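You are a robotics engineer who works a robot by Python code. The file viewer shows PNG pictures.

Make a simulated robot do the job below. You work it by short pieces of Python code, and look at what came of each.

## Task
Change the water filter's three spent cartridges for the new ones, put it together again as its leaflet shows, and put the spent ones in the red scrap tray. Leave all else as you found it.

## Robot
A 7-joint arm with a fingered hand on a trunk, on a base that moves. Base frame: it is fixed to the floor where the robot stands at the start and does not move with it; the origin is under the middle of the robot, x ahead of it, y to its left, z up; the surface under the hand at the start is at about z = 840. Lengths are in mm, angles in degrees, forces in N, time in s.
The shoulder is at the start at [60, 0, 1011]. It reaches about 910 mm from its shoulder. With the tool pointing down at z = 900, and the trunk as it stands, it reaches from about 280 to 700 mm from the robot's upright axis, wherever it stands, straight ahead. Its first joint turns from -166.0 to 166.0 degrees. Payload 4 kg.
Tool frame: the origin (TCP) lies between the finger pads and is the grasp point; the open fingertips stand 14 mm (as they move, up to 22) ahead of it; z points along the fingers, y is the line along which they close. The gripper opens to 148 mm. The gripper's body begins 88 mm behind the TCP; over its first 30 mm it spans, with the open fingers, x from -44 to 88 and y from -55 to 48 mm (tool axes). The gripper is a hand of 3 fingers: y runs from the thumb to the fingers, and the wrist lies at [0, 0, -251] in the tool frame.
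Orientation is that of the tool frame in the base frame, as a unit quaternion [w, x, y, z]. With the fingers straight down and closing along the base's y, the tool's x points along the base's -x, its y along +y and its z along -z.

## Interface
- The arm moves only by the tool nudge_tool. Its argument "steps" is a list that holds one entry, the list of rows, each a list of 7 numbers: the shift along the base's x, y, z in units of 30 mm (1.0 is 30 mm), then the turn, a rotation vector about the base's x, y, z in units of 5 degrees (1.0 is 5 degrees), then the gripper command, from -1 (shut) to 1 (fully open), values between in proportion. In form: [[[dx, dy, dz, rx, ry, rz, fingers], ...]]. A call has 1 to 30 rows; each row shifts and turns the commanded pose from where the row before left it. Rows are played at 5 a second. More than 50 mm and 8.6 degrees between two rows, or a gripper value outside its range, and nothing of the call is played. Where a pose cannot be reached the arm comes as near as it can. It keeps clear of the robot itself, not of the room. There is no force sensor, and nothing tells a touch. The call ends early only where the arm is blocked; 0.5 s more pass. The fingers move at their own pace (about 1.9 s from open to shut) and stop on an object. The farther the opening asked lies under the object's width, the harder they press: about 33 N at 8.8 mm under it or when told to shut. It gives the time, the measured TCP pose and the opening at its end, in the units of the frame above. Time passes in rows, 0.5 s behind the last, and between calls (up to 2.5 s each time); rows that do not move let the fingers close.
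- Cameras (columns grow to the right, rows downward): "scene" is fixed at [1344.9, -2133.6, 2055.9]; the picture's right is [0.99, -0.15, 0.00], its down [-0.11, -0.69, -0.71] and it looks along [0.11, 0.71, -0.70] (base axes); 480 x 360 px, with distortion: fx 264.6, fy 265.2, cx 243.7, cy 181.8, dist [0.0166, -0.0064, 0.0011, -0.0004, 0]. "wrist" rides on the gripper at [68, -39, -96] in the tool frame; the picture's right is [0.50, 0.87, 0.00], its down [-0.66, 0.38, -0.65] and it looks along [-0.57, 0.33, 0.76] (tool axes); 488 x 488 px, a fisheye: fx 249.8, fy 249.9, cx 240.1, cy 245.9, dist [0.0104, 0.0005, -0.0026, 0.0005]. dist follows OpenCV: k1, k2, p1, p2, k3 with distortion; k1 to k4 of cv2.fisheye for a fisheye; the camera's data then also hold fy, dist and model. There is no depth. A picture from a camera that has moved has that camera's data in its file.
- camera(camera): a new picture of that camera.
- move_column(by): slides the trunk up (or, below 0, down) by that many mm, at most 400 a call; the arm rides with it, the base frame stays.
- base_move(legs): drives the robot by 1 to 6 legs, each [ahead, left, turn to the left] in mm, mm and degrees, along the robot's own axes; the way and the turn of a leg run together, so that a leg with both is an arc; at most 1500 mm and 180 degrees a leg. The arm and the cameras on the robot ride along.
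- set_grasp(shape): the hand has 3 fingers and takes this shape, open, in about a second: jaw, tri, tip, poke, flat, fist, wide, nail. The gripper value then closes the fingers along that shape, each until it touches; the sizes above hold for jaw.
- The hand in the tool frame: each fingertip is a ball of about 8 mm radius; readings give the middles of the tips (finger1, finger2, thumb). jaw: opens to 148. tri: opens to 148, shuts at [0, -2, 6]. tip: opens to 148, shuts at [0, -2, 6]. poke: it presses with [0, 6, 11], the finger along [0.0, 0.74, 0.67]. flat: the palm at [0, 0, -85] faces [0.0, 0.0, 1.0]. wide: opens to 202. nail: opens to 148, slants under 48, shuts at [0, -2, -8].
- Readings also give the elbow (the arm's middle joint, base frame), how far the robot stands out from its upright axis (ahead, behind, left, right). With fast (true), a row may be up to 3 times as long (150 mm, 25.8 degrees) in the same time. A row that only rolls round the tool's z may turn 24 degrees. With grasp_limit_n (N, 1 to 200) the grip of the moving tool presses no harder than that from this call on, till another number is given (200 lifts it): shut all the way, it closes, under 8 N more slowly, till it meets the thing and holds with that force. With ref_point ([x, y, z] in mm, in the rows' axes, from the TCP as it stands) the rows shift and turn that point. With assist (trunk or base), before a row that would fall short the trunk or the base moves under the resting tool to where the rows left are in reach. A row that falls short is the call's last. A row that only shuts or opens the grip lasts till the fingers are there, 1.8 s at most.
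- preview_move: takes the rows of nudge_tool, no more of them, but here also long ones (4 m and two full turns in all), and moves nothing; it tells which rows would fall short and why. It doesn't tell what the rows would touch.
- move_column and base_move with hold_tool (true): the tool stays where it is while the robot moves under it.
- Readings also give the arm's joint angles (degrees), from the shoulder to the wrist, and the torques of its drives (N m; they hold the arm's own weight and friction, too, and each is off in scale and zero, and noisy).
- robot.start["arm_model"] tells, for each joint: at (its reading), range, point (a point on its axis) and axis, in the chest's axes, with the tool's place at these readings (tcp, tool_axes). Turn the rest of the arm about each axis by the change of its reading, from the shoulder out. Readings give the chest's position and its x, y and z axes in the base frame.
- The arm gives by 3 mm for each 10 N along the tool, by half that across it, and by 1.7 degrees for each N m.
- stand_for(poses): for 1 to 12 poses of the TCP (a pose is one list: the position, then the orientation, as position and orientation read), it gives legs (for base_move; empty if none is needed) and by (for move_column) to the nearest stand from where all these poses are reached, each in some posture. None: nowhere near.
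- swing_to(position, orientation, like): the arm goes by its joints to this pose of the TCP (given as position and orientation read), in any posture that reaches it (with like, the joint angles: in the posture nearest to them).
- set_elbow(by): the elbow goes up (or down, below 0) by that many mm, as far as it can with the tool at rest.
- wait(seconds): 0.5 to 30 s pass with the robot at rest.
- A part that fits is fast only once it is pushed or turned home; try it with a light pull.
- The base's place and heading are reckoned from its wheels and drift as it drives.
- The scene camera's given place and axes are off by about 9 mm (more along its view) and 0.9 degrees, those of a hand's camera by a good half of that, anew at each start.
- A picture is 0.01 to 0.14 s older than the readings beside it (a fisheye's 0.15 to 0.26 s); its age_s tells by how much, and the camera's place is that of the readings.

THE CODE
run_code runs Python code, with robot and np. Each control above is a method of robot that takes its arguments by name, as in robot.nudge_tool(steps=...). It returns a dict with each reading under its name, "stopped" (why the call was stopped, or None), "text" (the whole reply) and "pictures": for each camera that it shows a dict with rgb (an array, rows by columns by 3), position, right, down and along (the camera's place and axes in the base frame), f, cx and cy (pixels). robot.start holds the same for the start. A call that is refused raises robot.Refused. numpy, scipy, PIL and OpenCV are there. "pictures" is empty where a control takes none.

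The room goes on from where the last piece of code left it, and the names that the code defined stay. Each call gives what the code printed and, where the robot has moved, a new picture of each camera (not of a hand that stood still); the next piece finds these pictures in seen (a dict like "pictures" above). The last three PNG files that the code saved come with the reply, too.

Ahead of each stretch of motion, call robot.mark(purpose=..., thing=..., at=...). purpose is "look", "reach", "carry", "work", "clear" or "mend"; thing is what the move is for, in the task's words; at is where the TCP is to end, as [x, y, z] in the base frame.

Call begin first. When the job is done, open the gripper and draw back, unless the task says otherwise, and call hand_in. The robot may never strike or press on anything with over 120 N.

Request:
begin()

```text
The code runs in /workdir/runs/start0.
time: 0.0
position: [357.3, -18.0, 1064.2]
orientation: [0.0, 0.0, 1.0, 0.0]
finger_gap: 147.8
shape: jaw
fingertips: [[71.0, 41.3, 6.3], [-71.4, 41.0, 5.8], [0.0, -81.5, 5.6]]
joint angles: [-5.1, -10.9, -7.1, 112.7, -1.4, 78.1, -91.6]
joint torques: [0.11, -5.41, 0.42, -6.01, -0.07, 0.02, 0.02]
elbow: [32.9, -6.4, 1347.7]
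trunk travel left (down, up): [-446.0, 144.0]
robot x, y, heading: [3.0, -4.1, 0.0]
stands out: [439.0, 285.0, 331.0, 261.0]
chest position: [-1.2, -0.2, 1010.6]
chest axes: [[1.0, 0.0, 0.0], [0.0, 1.0, -0.0001], [0.0, 0.0001, 1.0]]
at 0 s; pictures: scene, wrist
```

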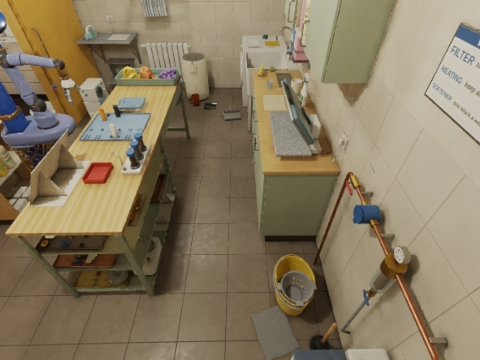

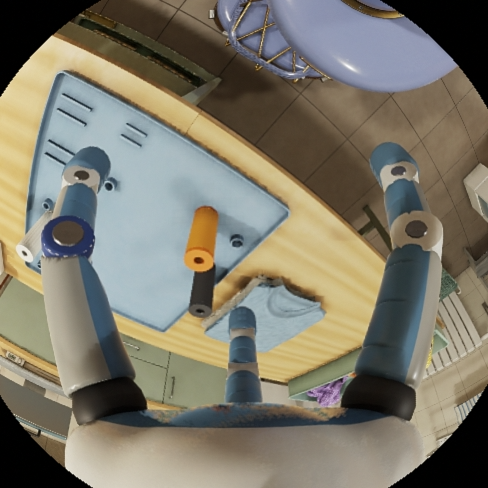

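```python
import numpy as np, cv2, json
from PIL import Image
print(robot.start.keys())
for k,v in robot.start.items():
    if k!='pictures': print(k, v)
for c,p in robot.start['pictures'].items():
    print(c,{k:v for k,v in p.items() if k!='rgb'})
sc=robot.start['pictures']['scene']['rgb']
im=Image.fromarray(sc).crop((0,50,200,250)).resize((1200,1200),Image.LANCZOS); im.save('s1.png')
Image.fromarray(robot.start['pictures']['wrist']['rgb']).resize((1220,1220),Image.LANCZOS).save('w1.png')
```

```text
dict_keys(['stopped', 'text', 'time', 'position', 'orientation', 'finger_gap', 'shape', 'fingertips', 'joint angles', 'joint torques', 'elbow', 'trunk travel left (down, up)', 'robot x, y, heading', 'stands out', 'chest position', 'chest axes', 'pictures', 'arm_model'])
stopped None
text time: 0.0
position: [357.3, -18.0, 1064.2]
orientation: [0.0, 0.0, 1.0, 0.0]
finger_gap: 147.8
shape: jaw
fingertips: [[71.0, 41.3, 6.3], [-71.4, 41.0, 5.8], [0.0, -81.5, 5.6]]
joint angles: [-5.1, -10.9, -7.1, 112.7, -1.4, 78.1, -91.6]
joint torques: [0.11, -5.41, 0.42, -6.01, -0.07, 0.02, 0.02]
elbow: [32.9, -6.4, 1347.7]
trunk travel left (down, up): [-446.0, 144.0]
robot x, y, heading: [3.0, -4.1, 0.0]
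stands out: [439.0, 285.0, 331.0, 261.0]
chest position: [-1.2, -0.2, 1010.6]
chest axes: [[1.0, 0.0, 0.0], [0.0, 1.0, -0.0001], [0.0, 0.0001, 1.0]]
time 0.0
position [357.3, -18.0, 1064.2]
orientation [0.0, 0.0, 1.0, 0.0]
finger_gap 147.8
shape jaw
fingertips [[71.0, 41.3, 6.3], [-71.4, 41.0, 5.8], [0.0, -81.5, 5.6]]
joint angles [-5.1, -10.9, -7.1, 112.7, -1.4, 78.1, -91.6]
joint torques [0.11, -5.41, 0.42, -6.01, -0.07, 0.02, 0.02]
elbow [32.9, -6.4, 1347.7]
trunk travel left (down, up) [-446.0, 144.0]
robot x, y, heading [3.0, -4.1, 0.0]
stands out [439.0, 285.0, 331.0, 261.0]
chest position [-1.2, -0.2, 1010.6]
chest axes [[1.0, 0.0, 0.0], [0.0, 1.0, -0.0001], [0.0, 0.0001, 1.0]]
arm_model {'at': [-5.08, -10.86, -7.14, 112.73, -1.37, 78.06, -91.64], 'range': [[-164.0, 164.0], [-84.0, 118.0], [-147.0, 147.0], [2.0, 147.0], [-164.0, 164.0], [-115.0, 115.0], [-172.0, 172.0]], 'point': [[60.0, -0.1, -161.7], [60.0, -0.1, 0.2], [41.1, -1.8, 99.4], [32.7, -7.1, 337.6], [141.4, -11.1, 351.9], [356.5, -17.3, 306.3], [356.5, -17.3, 236.3]], 'axis': [[0.0, 0.0001, -1.0], [-0.0885, 0.9961, 0.0001], [-0.1876, -0.0167, 0.9821], [0.0338, 0.9992, 0.0235], [0.9779, -0.0282, -0.2071], [0.0288, 0.9996, 0.0001], [-0.0002, 0.0001, -1.0]], 'slides': [False, False, False, False, False, False, False], 'tcp': [356.4, -17.3, 55.6], 'tool_axes': [[-1.0, 0.0002, 0.0002], [0.0002, 1.0, 0.0001], [-0.0002, 0.0001, -1.0]]}
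scene {'position': array([ 1344.9, -2133.6,  2055.9]), 'right': array([ 0.9886, -0.1508,  0.    ]), 'down': array([-0.1054, -0.6913, -0.7148]), 'along': array([ 0.1078,  0.7067, -0.6993]), 'f': 264.6, 'cx': 243.7, 'cy': 181.8, 'fy': 265.2, 'dist': array([ 0.0166, -0.0064,  0.0011, -0.0004,  0.    ]), 'model': 'radial', 'age_s': 0.076}
wrist {'position': array([ 287.7,  -56.1, 1162.7]), 'right': array([-5.004e-01,  8.657e-01, -1.000e-04]), 'down': array([0.6554, 0.3789, 0.6534]), 'along': array([ 0.5656,  0.3269, -0.7571]), 'f': 249.8, 'cx': 240.1, 'cy': 245.9, 'fy': 249.9, 'dist': array([ 0.0104,  0.0005, -0.0026,  0.0005]), 'model': 'fisheye', 'age_s': 0.215}
at 0 s; pictures: s1.png, w1.png
```

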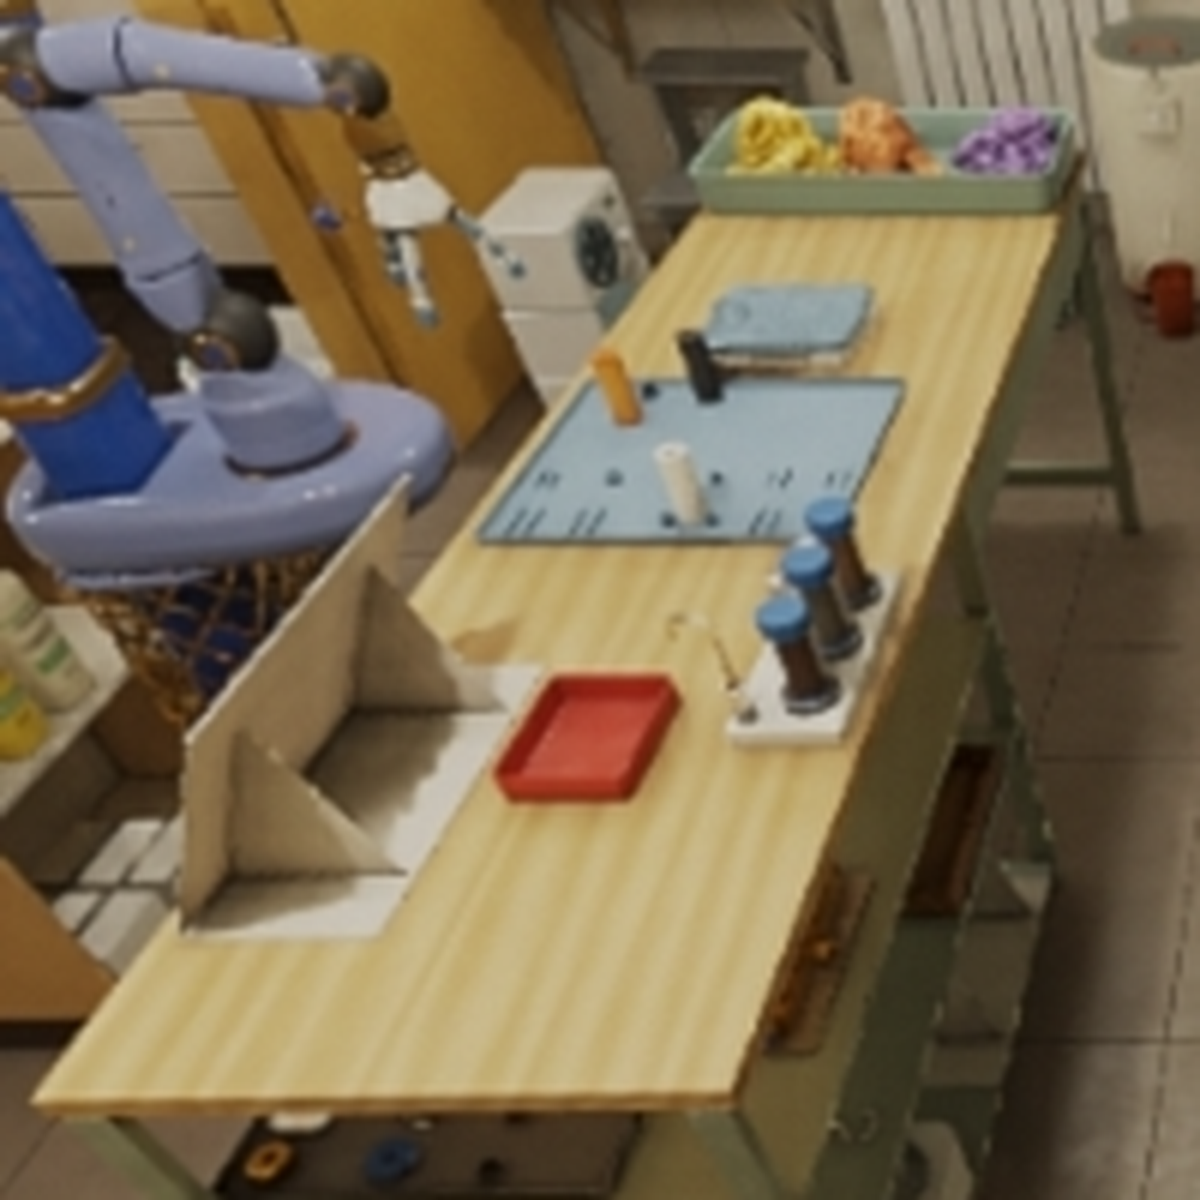

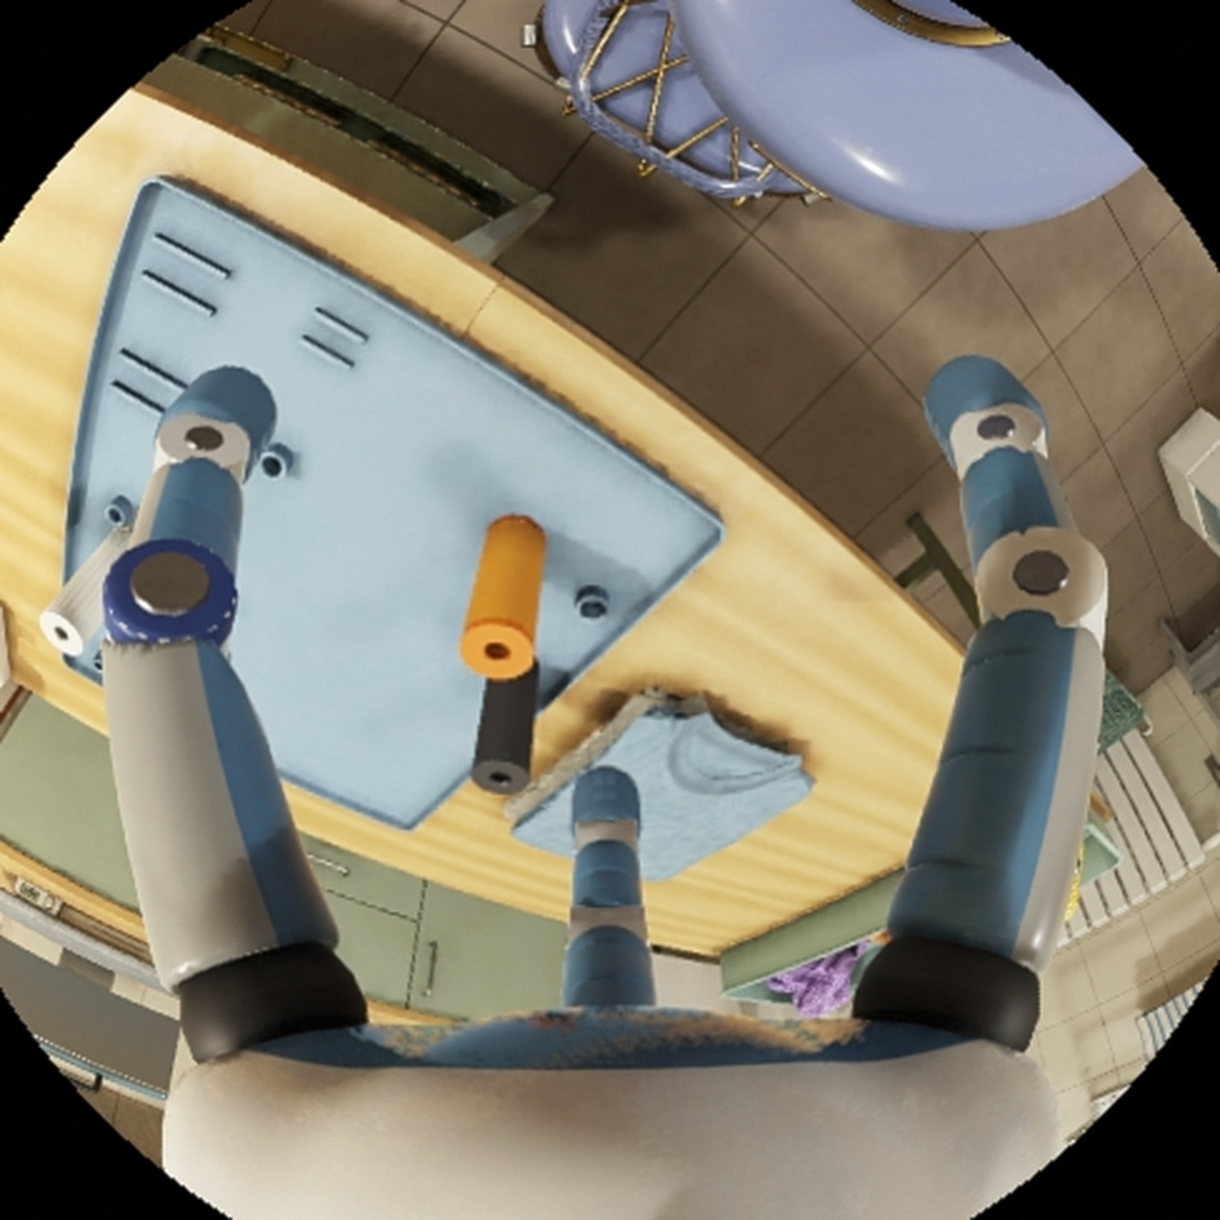

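```python
from scipy.spatial.transform import Rotation as Rot
def ray(p,u,v):
    K=np.array([[p['f'],0,p['cx']],[0,p['fy'],p['cy']],[0,0,1.]])
    if p['model']=='fisheye':
        xd=(u-p['cx'])/p['f']; yd=(v-p['cy'])/p['fy']; td=np.hypot(xd,yd); t=td; k=p['dist']
        for _ in range(20):
            t=td/(1+k[0]*t**2+k[1]*t**4+k[2]*t**6+k[3]*t**8)
        s=np.sin(t)/max(td,1e-9); d=np.array([xd*s,yd*s,np.cos(t)])
    else:
        x=cv2.undistortPoints(np.array([[[u,v]]],float),K,np.array(p['dist']))[0,0]; d=np.array([x[0],x[1],1.])
    d=d[0]*np.array(p['right'])+d[1]*np.array(p['down'])+d[2]*np.array(p['along'])
    return np.array(p['position'],float), d/np.linalg.norm(d)
def onz(p,u,v,z):
    o,d=ray(p,u,v); return o+d*(z-o[2])/d[2]
def proj(p,P):
    P=np.atleast_2d(np.array(P,float))-p['position']
    c=np.stack([P@p['right'],P@p['down'],P@p['along']],-1); k=p['dist']
    if p['model']=='fisheye':
        r=np.hypot(c[:,0],c[:,1]); t=np.arctan2(r,c[:,2]); td=t*(1+k[0]*t**2+k[1]*t**4+k[2]*t**6+k[3]*t**8)
        s=td/np.maximum(r,1e-9); x=c[:,0]*s; y=c[:,1]*s
    else:
        x0=c[:,0]/c[:,2]; y0=c[:,1]/c[:,2]; r2=x0**2+y0**2; f=1+k[0]*r2+k[1]*r2**2+k[4]*r2**3
        x=x0*f+2*k[2]*x0*y0+k[3]*(r2+2*x0**2); y=y0*f+k[2]*(r2+2*y0**2)+2*k[3]*x0*y0
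    return np.stack([x*p['f']+p['cx'],y*p['fy']+p['cy']],-1)
def tri(obs):
    A=np.zeros((3,3)); b=np.zeros(3); rs=[]
    for p,u,v in obs:
        o,d=ray(p,u,v); M=np.eye(3)-np.outer(d,d); A+=M; b+=M@o; rs.append((o,d))
    X=np.linalg.solve(A,b)
    return X,[round(float(np.linalg.norm(np.cross(X-o,d))),2) for o,d in rs]
def crop(p,box,s,name):
    rgb=p['rgb'] if isinstance(p,dict) else p
    x0,y0,x1,y1=box
    im=Image.fromarray(np.clip(rgb,0,255).astype(np.uint8)).crop(box).resize((int((x1-x0)*s),int((y1-y0)*s)),Image.BICUBIC); im.save(name); return im
def c2p(box,s,x,y): return (box[0]+(x+0.5)/s-0.5, box[1]+(y+0.5)/s-0.5)
np.set_printoptions(precision=1,suppress=True)
S0=robot.start['pictures']['scene']; W0=robot.start['pictures']['wrist']
fs=[robot.camera(camera='scene')['pictures']['scene']['rgb'].astype(float) for i in range(8)]
avg=np.mean(fs,0)
crop(avg,(70,100,160,200),13,'s2.png')
B=(0,50,200,250)
for n,(x,y,z) in dict(tbl_nearR=(35,1103,840),tbl_farR=(738,1098,840),tbl_nearL=(700,215,840),tbl_farL=(1055,215,840),mat1=(478,541,840),mat2=(595,380,840),mat3=(903,381,840),
  orange=(628,420,840),black=(710,398,840),white=(692,520,840),fb1=(728,742,840),fb2=(842,742,840),fb3=(900,575,855),h1=(810,700,860),h2=(838,645,860),h3=(858,597,860),tr1=(507,800,840),tr2=(632,800,840),tr3=(672,677,870),tr4=(548,677,870),
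  lf1=(182,935,840),lf2=(380,935,840),lf3=(543,666,840)).items():
    print(n,onz(S0,*c2p(B,6,x,y),z))
for n,(x,y,z) in dict(mat1=(150,175,845),mat2=(725,530,845),mat3=(408,828,845),orange=(515,540,842)).items():
    print(n,onz(W0,*c2p((0,0),2.5,x,y),z))
```

```text
tbl_nearR [  191.9 -1103.5   840. ]
tbl_farR [  817.  -1196.5   840. ]
tbl_nearL [439.9 707.8 840. ]
tbl_farL [1045.4  619.6  840. ]
mat1 [ 336.5 -248.2  840. ]
mat2 [390.7 154.5 840. ]
mat3 [839.8  85.1 840. ]
orange [462.9  31.3 840. ]
black [567.2  76.8 840. ]
white [ 600.1 -240.1  840. ]
fb1 [ 723.  -697.2  840. ]
fb2 [ 849.6 -716.6  840. ]
fb3 [ 888.5 -426.2  855. ]
h1 [ 812.8 -661.4  860. ]
h2 [ 831.7 -564.   860. ]
h3 [ 844.  -471.7  860. ]
tr1 [ 504.  -757.5  840. ]
tr2 [ 637.1 -778.   840. ]
tr3 [ 655.7 -608.4  870. ]
tr4 [ 516.  -587.1  870. ]
lf1 [ 239.2 -909.7  840. ]
lf2 [ 432.4 -939.9  840. ]
lf3 [ 484.1 -525.9  840. ]
mat1 [ 376.4 -283.6  845. ]
mat2 [427.4 112.2 845. ]
mat3 [883.  53. 845.]
orange [500.4   5.2 842. ]
at 0 s; pictures: s2.png
```

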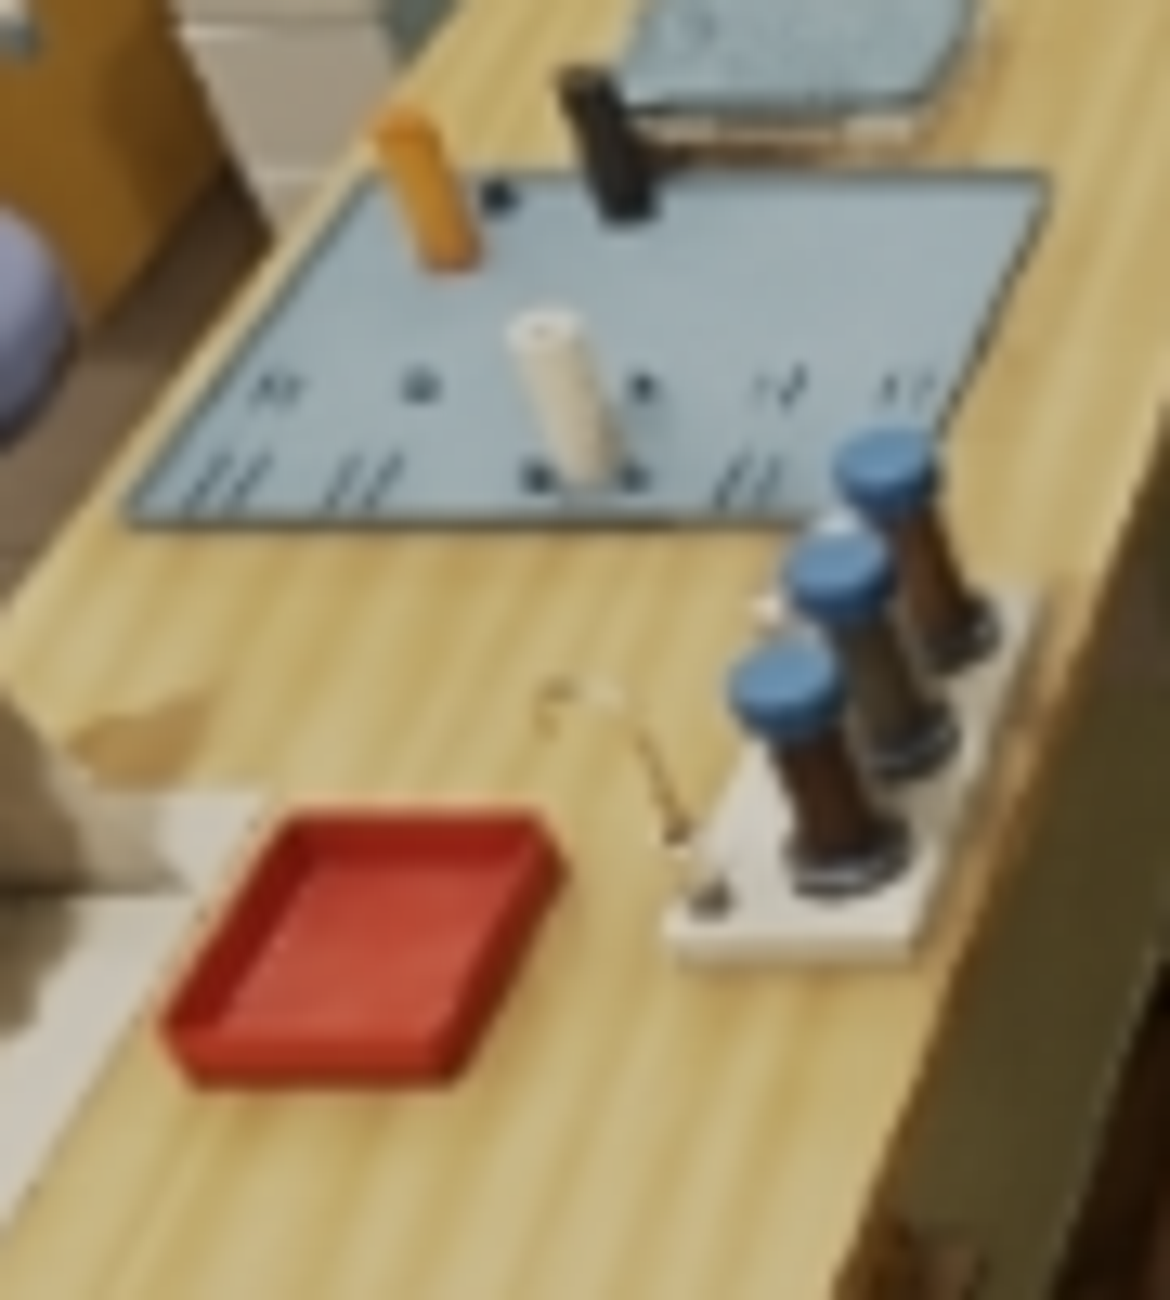

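```python
crop(avg,(0,0,480,360),3,'s3.png')
crop(avg,(0,0,130,260),5,'s4.png')
for n,(x,y,z) in dict(counterNL=(262,173,900),counterNLfloor=(262,238,0),counterFL=(250,65,900),legNearR=(76,295,0),legFarR=(151,294,0),legL=(188,138,0),bucket=(292,308,0),wall1=(322,240,0),shelf=(20,212,0)).items():
    print(n,onz(S0,x,y,z))
for z in (700,750,800,850,900):
    print(z,[onz(W0,*c2p((0,0),2.5,x,y),z) for x,y in [(680,30),(750,130),(850,200),(990,230),(1140,165)]])
for z in (200,300):
    print(z,[onz(W0,*c2p((0,0),2.5,x,y),z) for x,y in [(535,30),(570,110),(640,170),(740,205),(820,200)]])
```

```text
counterNL [1652.3 -903.   900. ]
counterNLfloor [1716.7 -804.2    0. ]
counterFL [1878.5  890.4  900. ]
legNearR [  200.1 -1087.8     0. ]
legFarR [  767.5 -1170.      0. ]
legL [1052.5  881.6    0. ]
bucket [ 1815.7 -1436.      0. ]
wall1 [2249.8 -906.     0. ]
shelf [-585.1 -140.7    0. ]
700 [array([171.6, -63.8, 700. ]), array([207.9,  14. , 700. ]), array([205.8, 101.6, 700. ]), array([144.4, 206.8, 700. ]), array([-19.8, 284.3, 700. ])]
750 [array([184.2, -63. , 750. ]), array([216.5,   6.5, 750. ]), array([214.6,  84.6, 750. ]), array([159.9, 178.4, 750. ]), array([ 13.4, 247.5, 750. ])]
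800 [array([196.7, -62.1, 800. ]), array([225.2,  -1.1, 800. ]), array([223.5,  67.5, 800. ]), array([175.4, 150. , 800. ]), array([ 46.6, 210.7, 800. ])]
850 [array([209.3, -61.3, 850. ]), array([233.8,  -8.7, 850. ]), array([232.3,  50.5, 850. ]), array([190.8, 121.6, 850. ]), array([ 79.9, 173.9, 850. ])]
900 [array([221.8, -60.5, 900. ]), array([242.4, -16.3, 900. ]), array([241.2,  33.4, 900. ]), array([206.3,  93.2, 900. ]), array([113.1, 137.2, 900. ])]
200 [array([ 145.5, -241.5,  200. ]), array([ 231.7, -137.9,  200. ]), array([261.6,  -7.8, 200. ]), array([227.1, 141.2, 200. ]), array([147.4, 234.6, 200. ])]
300 [array([ 160.3, -222.3,  300. ]), array([ 237.5, -129.4,  300. ]), array([264.3, -12.8, 300. ]), array([233.4, 120.7, 300. ]), array([162. , 204.4, 300. ])]
at 0 s; pictures: s3.png, s4.png
```

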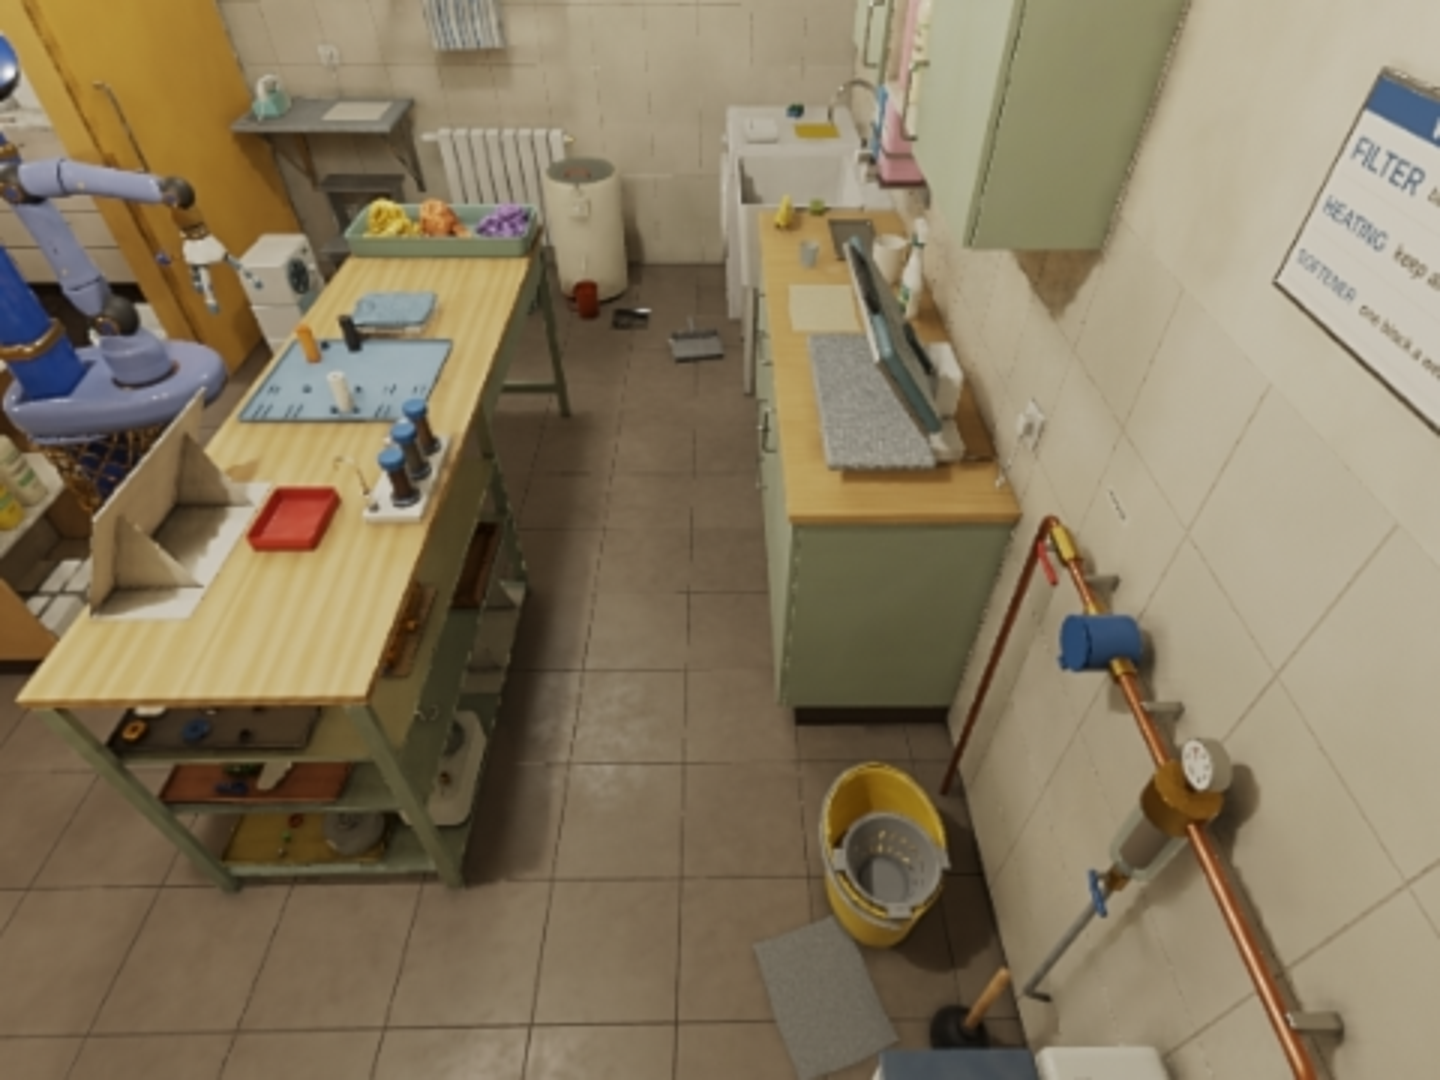

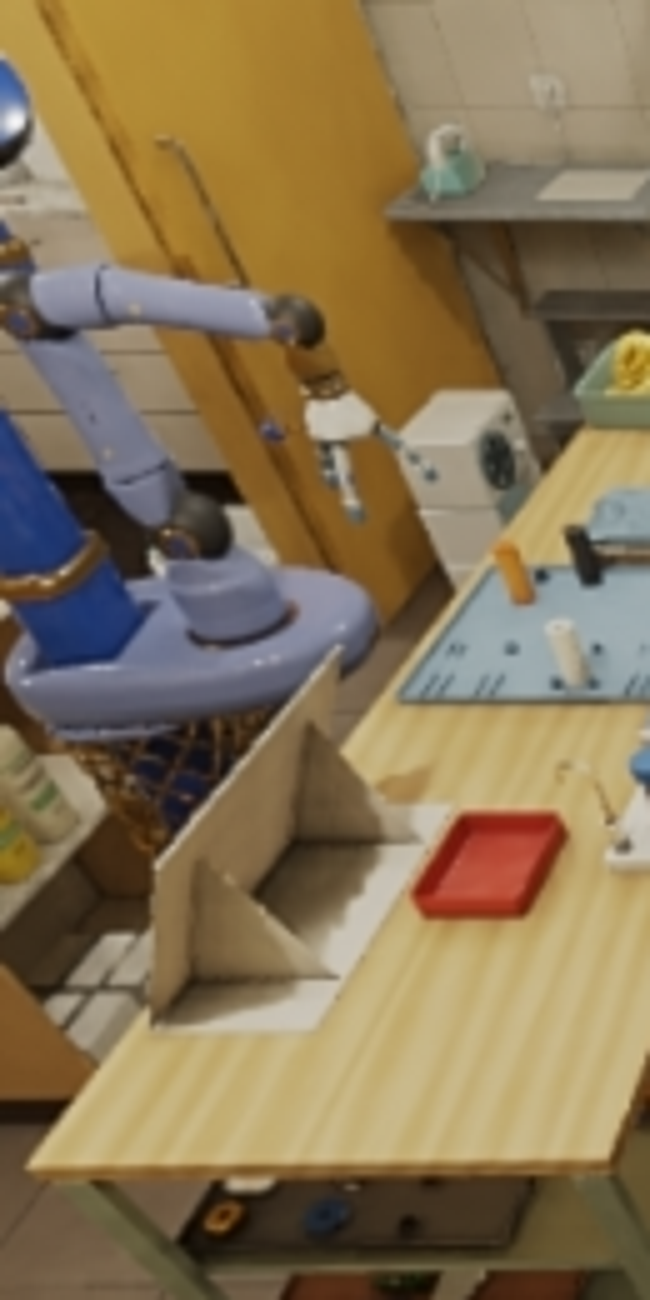

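```python
# correct the scene camera's orientation using points seen by the wrist camera
Wp=[onz(W0,*c2p((0,0),2.5,x,y),845) for x,y in [(150,175),(725,530),(408,828)]]
Sp=[c2p((70,100),13,x,y) for x,y in [(125,520),(368,175),(1050,177)]]
from scipy.optimize import least_squares
def rotcam(p,rv):
    q=dict(p); R=Rot.from_rotvec(rv).as_matrix()
    for k in('right','down','along'): q[k]=R@np.array(p[k])
    return q
r=least_squares(lambda x:np.r_[(proj(rotcam(S0,x),Wp)-np.array(Sp)).ravel(),x*30],np.zeros(3))
print(np.degrees(r.x)*10,r.fun)
S=rotcam(S0,r.x)
C0=onz(S,*c2p(B,6,35,1101),840); C1=onz(S,*c2p(B,6,738,1096),840); C2=onz(S,*c2p(B,6,700,215),840); C3=onz(S,*c2p(B,6,1055,215),840)
print(C0,C1,C2,C3)
print([onz(W0,*c2p((0,0),2.5,x,y),840) for x,y in [(137,90),(500,275),(750,460),(960,655)]])
V=(C2-C0+C3-C1); V/=np.linalg.norm(V); U=np.array([V[1],-V[0],0]); print(np.degrees(np.arctan2(U[1],U[0])))
def uv(P): P=np.array(P,float); return np.array([(P-C0)@U,(P-C0)@V,P[2]])
def xyz(u,v,z): P=C0+u*U+v*V; P[2]=z; return P
def onv(p,a,b,v):
    o,d=ray(p,a,b); return o+d*((v-(o-C0)@V)/(d@V))
print('robot',uv([0,0,0]),'C1',uv(C1))
for n,(x,y,z) in dict(orange=(628,415,843),black=(710,394,843),white=(692,516,843),fb1=(728,742,840),fb2=(842,742,840),h1=(810,697,860),h2=(838,642,860),h3=(858,594,860),tr1=(507,800,840),tr2=(632,800,840),tr3=(672,677,870),tr4=(548,677,870),
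  lf1=(182,935,840),lf2=(380,935,840),lf3=(543,666,840)).items():
    print(n,uv(onz(S,*c2p(B,6,x,y),z)))
v1=uv(onz(S,*c2p(B,6,182,935),840))[1]; v3=uv(onz(S,*c2p(B,6,543,666),840))[1]
print('leaf top',uv(onv(S,*c2p(B,6,190,742),v1)),uv(onv(S,*c2p(B,6,410,478),v3)))
vh=uv(onz(S,*c2p(B,6,810,697),860))[1]; print('cap top',uv(onv(S,*c2p((70,100),13,785,680),vh)))
vh=uv(onz(S,*c2p(B,6,692,516),843))[1]; print('white top',uv(onv(S,*c2p((70,100),13,545,328),vh)))
for n,(x,y,z) in dict(counterNL=(790,520,900),counterNL850=(790,520,850),counterbot=(778,705,100),counterFL=(757,212,900),cloth1=(755,943,0),cloth2=(800,1078,0),legNearR=(228,888,0),legFarR=(455,885,0),cab=(45,668,0)).items():
    print(n,uv(onz(S,x/3,y/3,z)))
```

```text
[-2.2 -6.1 -3.7] [-0.5  0.4 -0.2 -0.   0.8 -0.3 -0.1 -0.3 -0.2]
[  225.3 -1112.1   840. ] [  839.4 -1202.6   840. ] [485.7 662.  840. ] [1079.1  586.3  840. ]
[array([ 332.5, -315.7,  840. ]), array([359.3, -73.1, 840. ]), array([382.4,  98.5, 840. ]), array([418.9, 358.5, 840. ])]
-7.988514857240171
robot [-377.7 1070.     0. ] C1 [620.8  -4.3 840. ]
orange [ 117.4 1149.4  843. ]
black [ 213.5 1206.6  843. ]
white [286.4 902.1 843. ]
fb1 [465.1 469.2 840. ]
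fb2 [591.1 468.3 840. ]
h1 [546.6 522.1 860. ]
h2 [552.3 620.4 860. ]
h3 [552.4 712.7 860. ]
tr1 [259.8 379.2 840. ]
tr2 [391.8 378.  840. ]
tr3 [388.1 546.  870. ]
tr4 [249.6 546.8 870. ]
lf1 [ 22.5 193.4 840. ]
lf2 [213.6 191.  840. ]
lf3 [210.8 602.2 840. ]
leaf top [ 167.6  193.4 1096.3] [ 173.6  602.2 1097.9]
cap top [549.5 522.1 979.1]
white top [292.6 902.1 940.9]
counterNL [1413.2  397.   900. ]
counterNL850 [1420.3  451.2  850. ]
counterbot [1433.8  470.1  100. ]
counterFL [1410.5 2036.4  900. ]
cloth1 [1345.2 -146.4    0. ]
cloth2 [1432.8 -424.7    0. ]
legNearR [13.   9.5  0. ]
legFarR [583.4   5.8   0. ]
cab [-847.2  707.4    0. ]
at 0 s; pictures: none, as the robot has not moved
```

```python
def q2R(q): return Rot.from_quat([q[1],q[2],q[3],q[0]])
def R2q(R): x=R.as_quat(); return [float(x[3]),float(x[0]),float(x[1]),float(x[2])]
RD=q2R([0,0,1,0])
def Rz(a): return Rot.from_euler('z',a,degrees=True)
def Rax(ax,a): ax=np.array(ax,float); return Rot.from_rotvec(ax/np.linalg.norm(ax)*np.radians(a))
st={'r':robot.start,'g':1.0}
def upd(r,show=True):
    st['r']=r
    if show:
        print('t',r['time'],'pos',r['position'],'uv',uv(r['position']),'q',r['orientation'],'gap',r['finger_gap'],'stop',r['stopped'])
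        print('  joints',r['joint angles'],'tq',r['joint torques'],'base',r['robot x, y, heading'],'chest',r['chest position'])
    return r
def cur(): r=st['r']; return np.array(r['position'],float),q2R(r['orientation'])
def plan(wps,vmax=40,wmax=7.5,g0=None,start=None,ease=True,blend=0):
    """wps: list of (pos,R,grip); smooth rows through the waypoints"""
    p,R=start if start is not None else cur(); g=st['g'] if g0 is None else g0
    P=[p];Rs=[R];G=[g];L=[0]
    for w in wps:
        pp=P[-1] if w[0] is None else np.array(w[0],float); RR=Rs[-1] if w[1] is None else w[1]; gg=G[-1] if (len(w)<3 or w[2] is None) else w[2]
        vm=w[3] if len(w)>3 else vmax
        n=max(np.linalg.norm(pp-P[-1])/vm,np.degrees((RR*Rs[-1].inv()).magnitude())/wmax,1e-3)
        P.append(pp);Rs.append(RR);G.append(gg);L.append(L[-1]+n)
    T=L[-1]
    def at(s):
        s=min(max(s,0),T); i=min(np.searchsorted(L,s,side='right')-1,len(L)-2); f=(s-L[i])/(L[i+1]-L[i])
        return P[i]+(P[i+1]-P[i])*f, Rot.from_rotvec((Rs[i+1]*Rs[i].inv()).as_rotvec()*f)*Rs[i], G[i]+(G[i+1]-G[i])*f
    if ease and T>1.2:
        n=int(np.ceil(T+1)); w=np.ones(n); w[0]=w[-1]=0.5
    else:
        n=max(1,int(np.ceil(T))); w=np.ones(n)
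    ss=np.cumsum(w)/w.sum()*T
    rows=[];pp,RR=p,R
    for s in ss:
        a,b,c=at(s)
        if blend>0:
            h=min(blend,s,T-s)
            if h>0: a=np.mean([at(s+d)[0] for d in np.linspace(-h,h,9)],0)
        rows.append([*map(float,(a-pp)/30),*map(float,np.degrees((b*RR.inv()).as_rotvec())/5),float(np.clip(c,-1,1))]); pp,RR=a,b
    return rows
def play(rows,show=True,**kw):
    r=None
    k=int(np.ceil(len(rows)/30)); n=int(np.ceil(len(rows)/k))
    for i in range(0,len(rows),n):
        r=robot.nudge_tool(steps=[rows[i:i+n]],**kw); st['g']=rows[i:i+n][-1][6]; st['r']=r
        if r['stopped']: print('STOPPED',r['text']); break
    return upd(r,show)
def prev(rows):
    print(len(rows),'rows:',robot.preview_move(steps=[rows[:30]])['text'])
def snap(c='wrist'): return robot.camera(camera=c)['pictures'][c]
def snapavg(n=4,c='wrist'):
    ps=[snap(c) for _ in range(n)]; p=dict(ps[-1]); p['rgb']=np.mean([q['rgb'].astype(float) for q in ps],0); return p
def gap2g(w): return float(np.clip(w/74.-1,-1,1))
# leaflet view, defined before the base's -8 degree turn
Rview=Rax([0,1,0],-39)*Rz(-30)*RD
print(Rview.apply([0,0,1]),Rview.apply([-0.57,0.33,0.76]))
rows=plan([([362,0,1085],Rview,1)])
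prev(rows)
```

```text
[ 0.6  0.  -0.8] [ 1.   0.  -0.2]
8 rows: every row is in reach
fingertips at the last pose, as now bent (base frame): [[333.0, 72.0, 1057.0], [429.0, 1.0, 1134.0], [333.0, -70.0, 1057.0]]
at 0 s; pictures: scene, wrist
```

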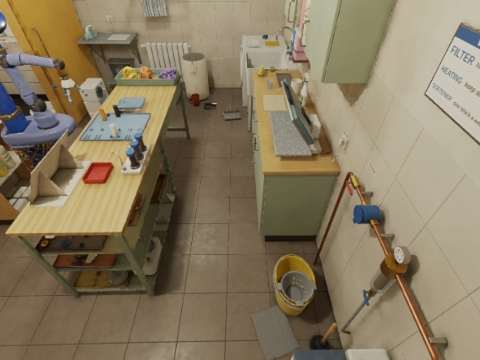

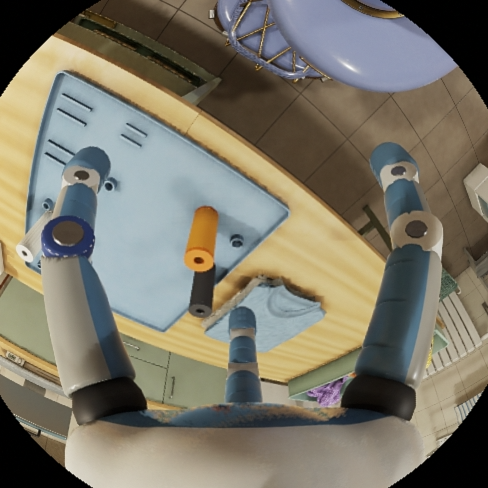

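```python
W0=snapavg(3)
robot.mark(purpose="look",thing="leaflet",at=[float(x) for x in xyz(-16,398,1085)])
play(rows)
W1=snapavg(3)
def unfish(p,fwd,up=(0,0,1),f=500,w=1200,h=900,name='u.png'):
    fwd=np.array(fwd,float); fwd/=np.linalg.norm(fwd); rt=np.cross(fwd,up); rt/=np.linalg.norm(rt); dn=np.cross(fwd,rt)
    xs,ys=np.meshgrid(np.arange(w)-w/2,np.arange(h)-h/2)
    D=fwd+xs[...,None]/f*rt+ys[...,None]/f*dn
    m=proj(p,p['position']+D.reshape(-1,3)*100).reshape(h,w,2).astype(np.float32)
    im=cv2.remap(p['rgb'].astype(np.float32),m[...,0],m[...,1],cv2.INTER_CUBIC)
    q=dict(position=np.array(p['position'],float),right=rt,down=dn,along=fwd,f=f,fy=f,cx=w/2,cy=h/2,dist=np.zeros(5),model='radial',rgb=np.clip(im,0,255).astype(np.uint8))
    if name: Image.fromarray(q['rgb']).save(name)
    return q
def lookat(p,P,**kw): return unfish(p,np.array(P,float)-p['position'],**kw)
U1=lookat(W1,xyz(350,950,860),f=600)
```

```text
t 3.1 pos [360.8, 0.6, 1088.0] uv [ -20.4 1120.7 1088. ] q [0.321, 0.245, 0.911, 0.087] gap 147.8 stop None
  joints [-34.1, -41.8, -16.5, 137.5, -30.0, 48.3, -28.7] tq [-0.37, 2.17, 1.59, -6.43, -0.22, -0.42, -0.02] base [3.0, -4.1, 0.0] chest [-1.4, -0.2, 1010.5]
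at 3 s; pictures: scene, wrist, u.png
```

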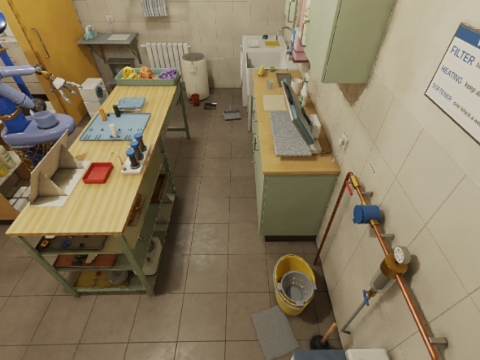

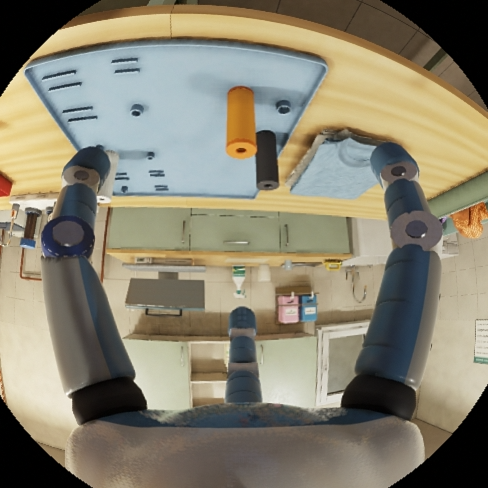

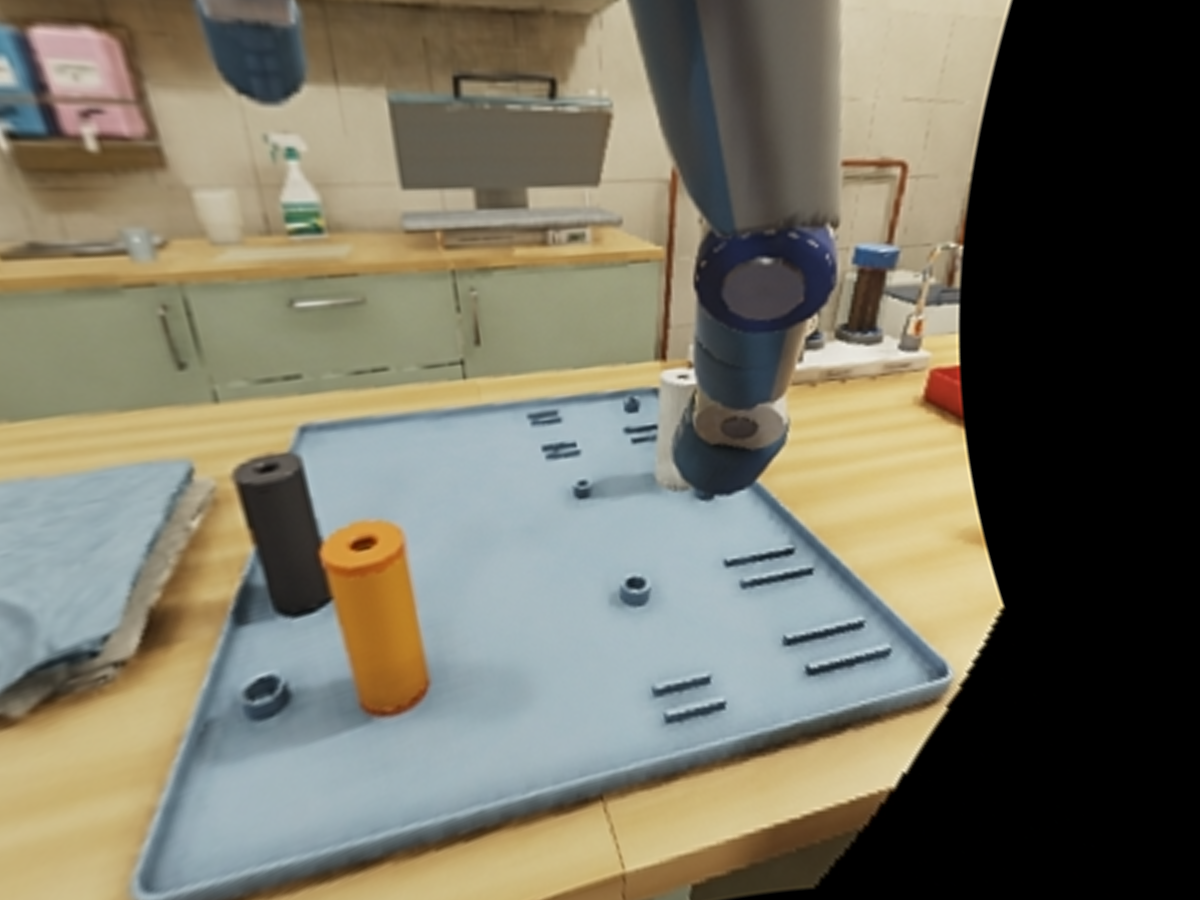

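```python
TH=np.degrees(np.arctan2(U[1],U[0]))
def twist(frm,to):
    th=np.radians(to[2]-frm[2]); D=np.array(to[:2],float)-np.array(frm[:2],float)
    a=-(np.radians(frm[2])+th/2); Rm=np.array([[np.cos(a),-np.sin(a)],[np.sin(a),np.cos(a)]])
    s=1 if abs(th)<1e-6 else np.sin(th/2)/(th/2)
    w=Rm@D/s; return [float(w[0]),float(w[1]),float(to[2]-frm[2])]
def bpose(u,v,h): P=xyz(u,v,0); return [P[0],P[1],TH+h]
b=st['r']['robot x, y, heading']
leg=twist(b,bpose(-380,760,0)); print(leg)
upd(robot.base_move(legs=[leg]))
print(uv([*st['r']['robot x, y, heading'][:2],0]))
W2=snapavg(4)
U2=lookat(W2,xyz(550,650,900),f=1300)
```

```text
[-27.229695955134893, -305.41251443602215, -7.988514857240171]
t 5.8 pos [310.5, -352.8, 1087.5] uv [ -21.1  763.7 1087.5] q [0.325, 0.303, 0.893, 0.066] gap 147.8 stop None
  joints [-34.2, -41.8, -16.6, 137.4, -29.9, 48.4, -28.9] tq [0.18, 2.76, 1.72, -6.56, -0.24, -0.52, -0.01] base [-45.3, -307.3, -7.5] chest [-46.9, -308.3, 1010.1]
[-379.8  759.3    0. ]
at 6 s; pictures: scene, wrist, u.png
```

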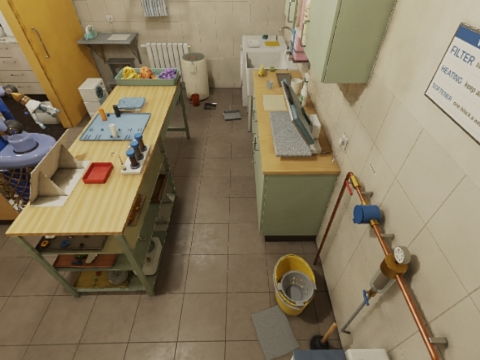

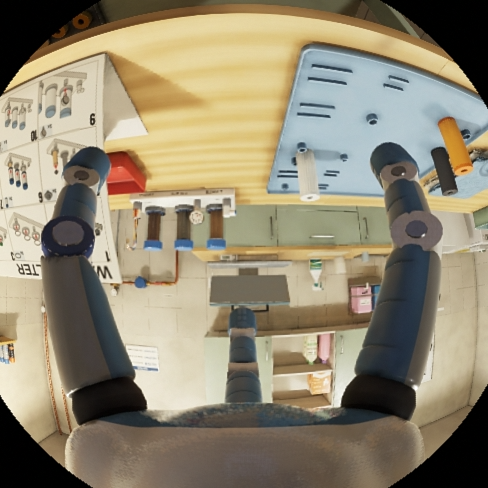

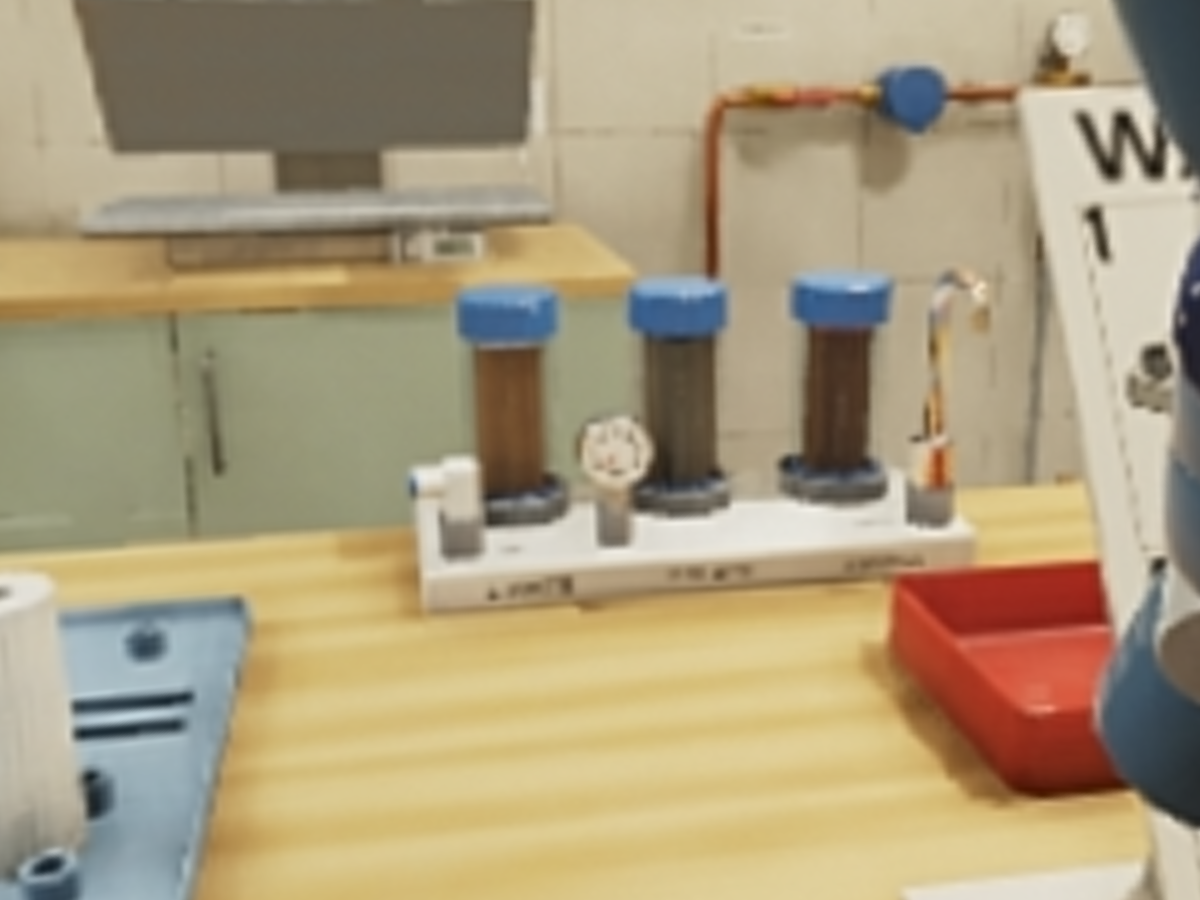

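```python
print(uv(onz(W2,106,53,842)), uv(onv(W2,120,282,602)))
Ulab=lookat(W2,xyz(470,620,850),f=3000,h=500,name='lab.png')
b=st['r']['robot x, y, heading']
leg=twist(b,bpose(-380,392,0)); leg[2]=0; print(leg)
upd(robot.base_move(legs=[leg]))
W3=snapavg(6)
nrm=-np.cos(np.radians(30))*U+np.array([0,0,0.5])
U3=unfish(W3,-nrm,f=850,w=1500,h=1150)
```

```text
[ 25.7 601.1 842. ] [ 174.6  602.  1103.7]
[-1.7566686298354521, -367.3459078223005, 0]
t 8.7 pos [260.0, -721.6, 1087.2] uv [ -19.9  391.5 1087.2] q [0.325, 0.301, 0.894, 0.067] gap 147.8 stop None
  joints [-34.2, -41.8, -16.7, 137.4, -29.9, 48.4, -28.9] tq [0.63, 2.97, 2.06, -6.54, -0.34, -0.48, 0.04] base [-95.5, -682.1, -7.2] chest [-98.0, -677.6, 1010.3]
at 9 s; pictures: scene, wrist, lab.png, u.png
```

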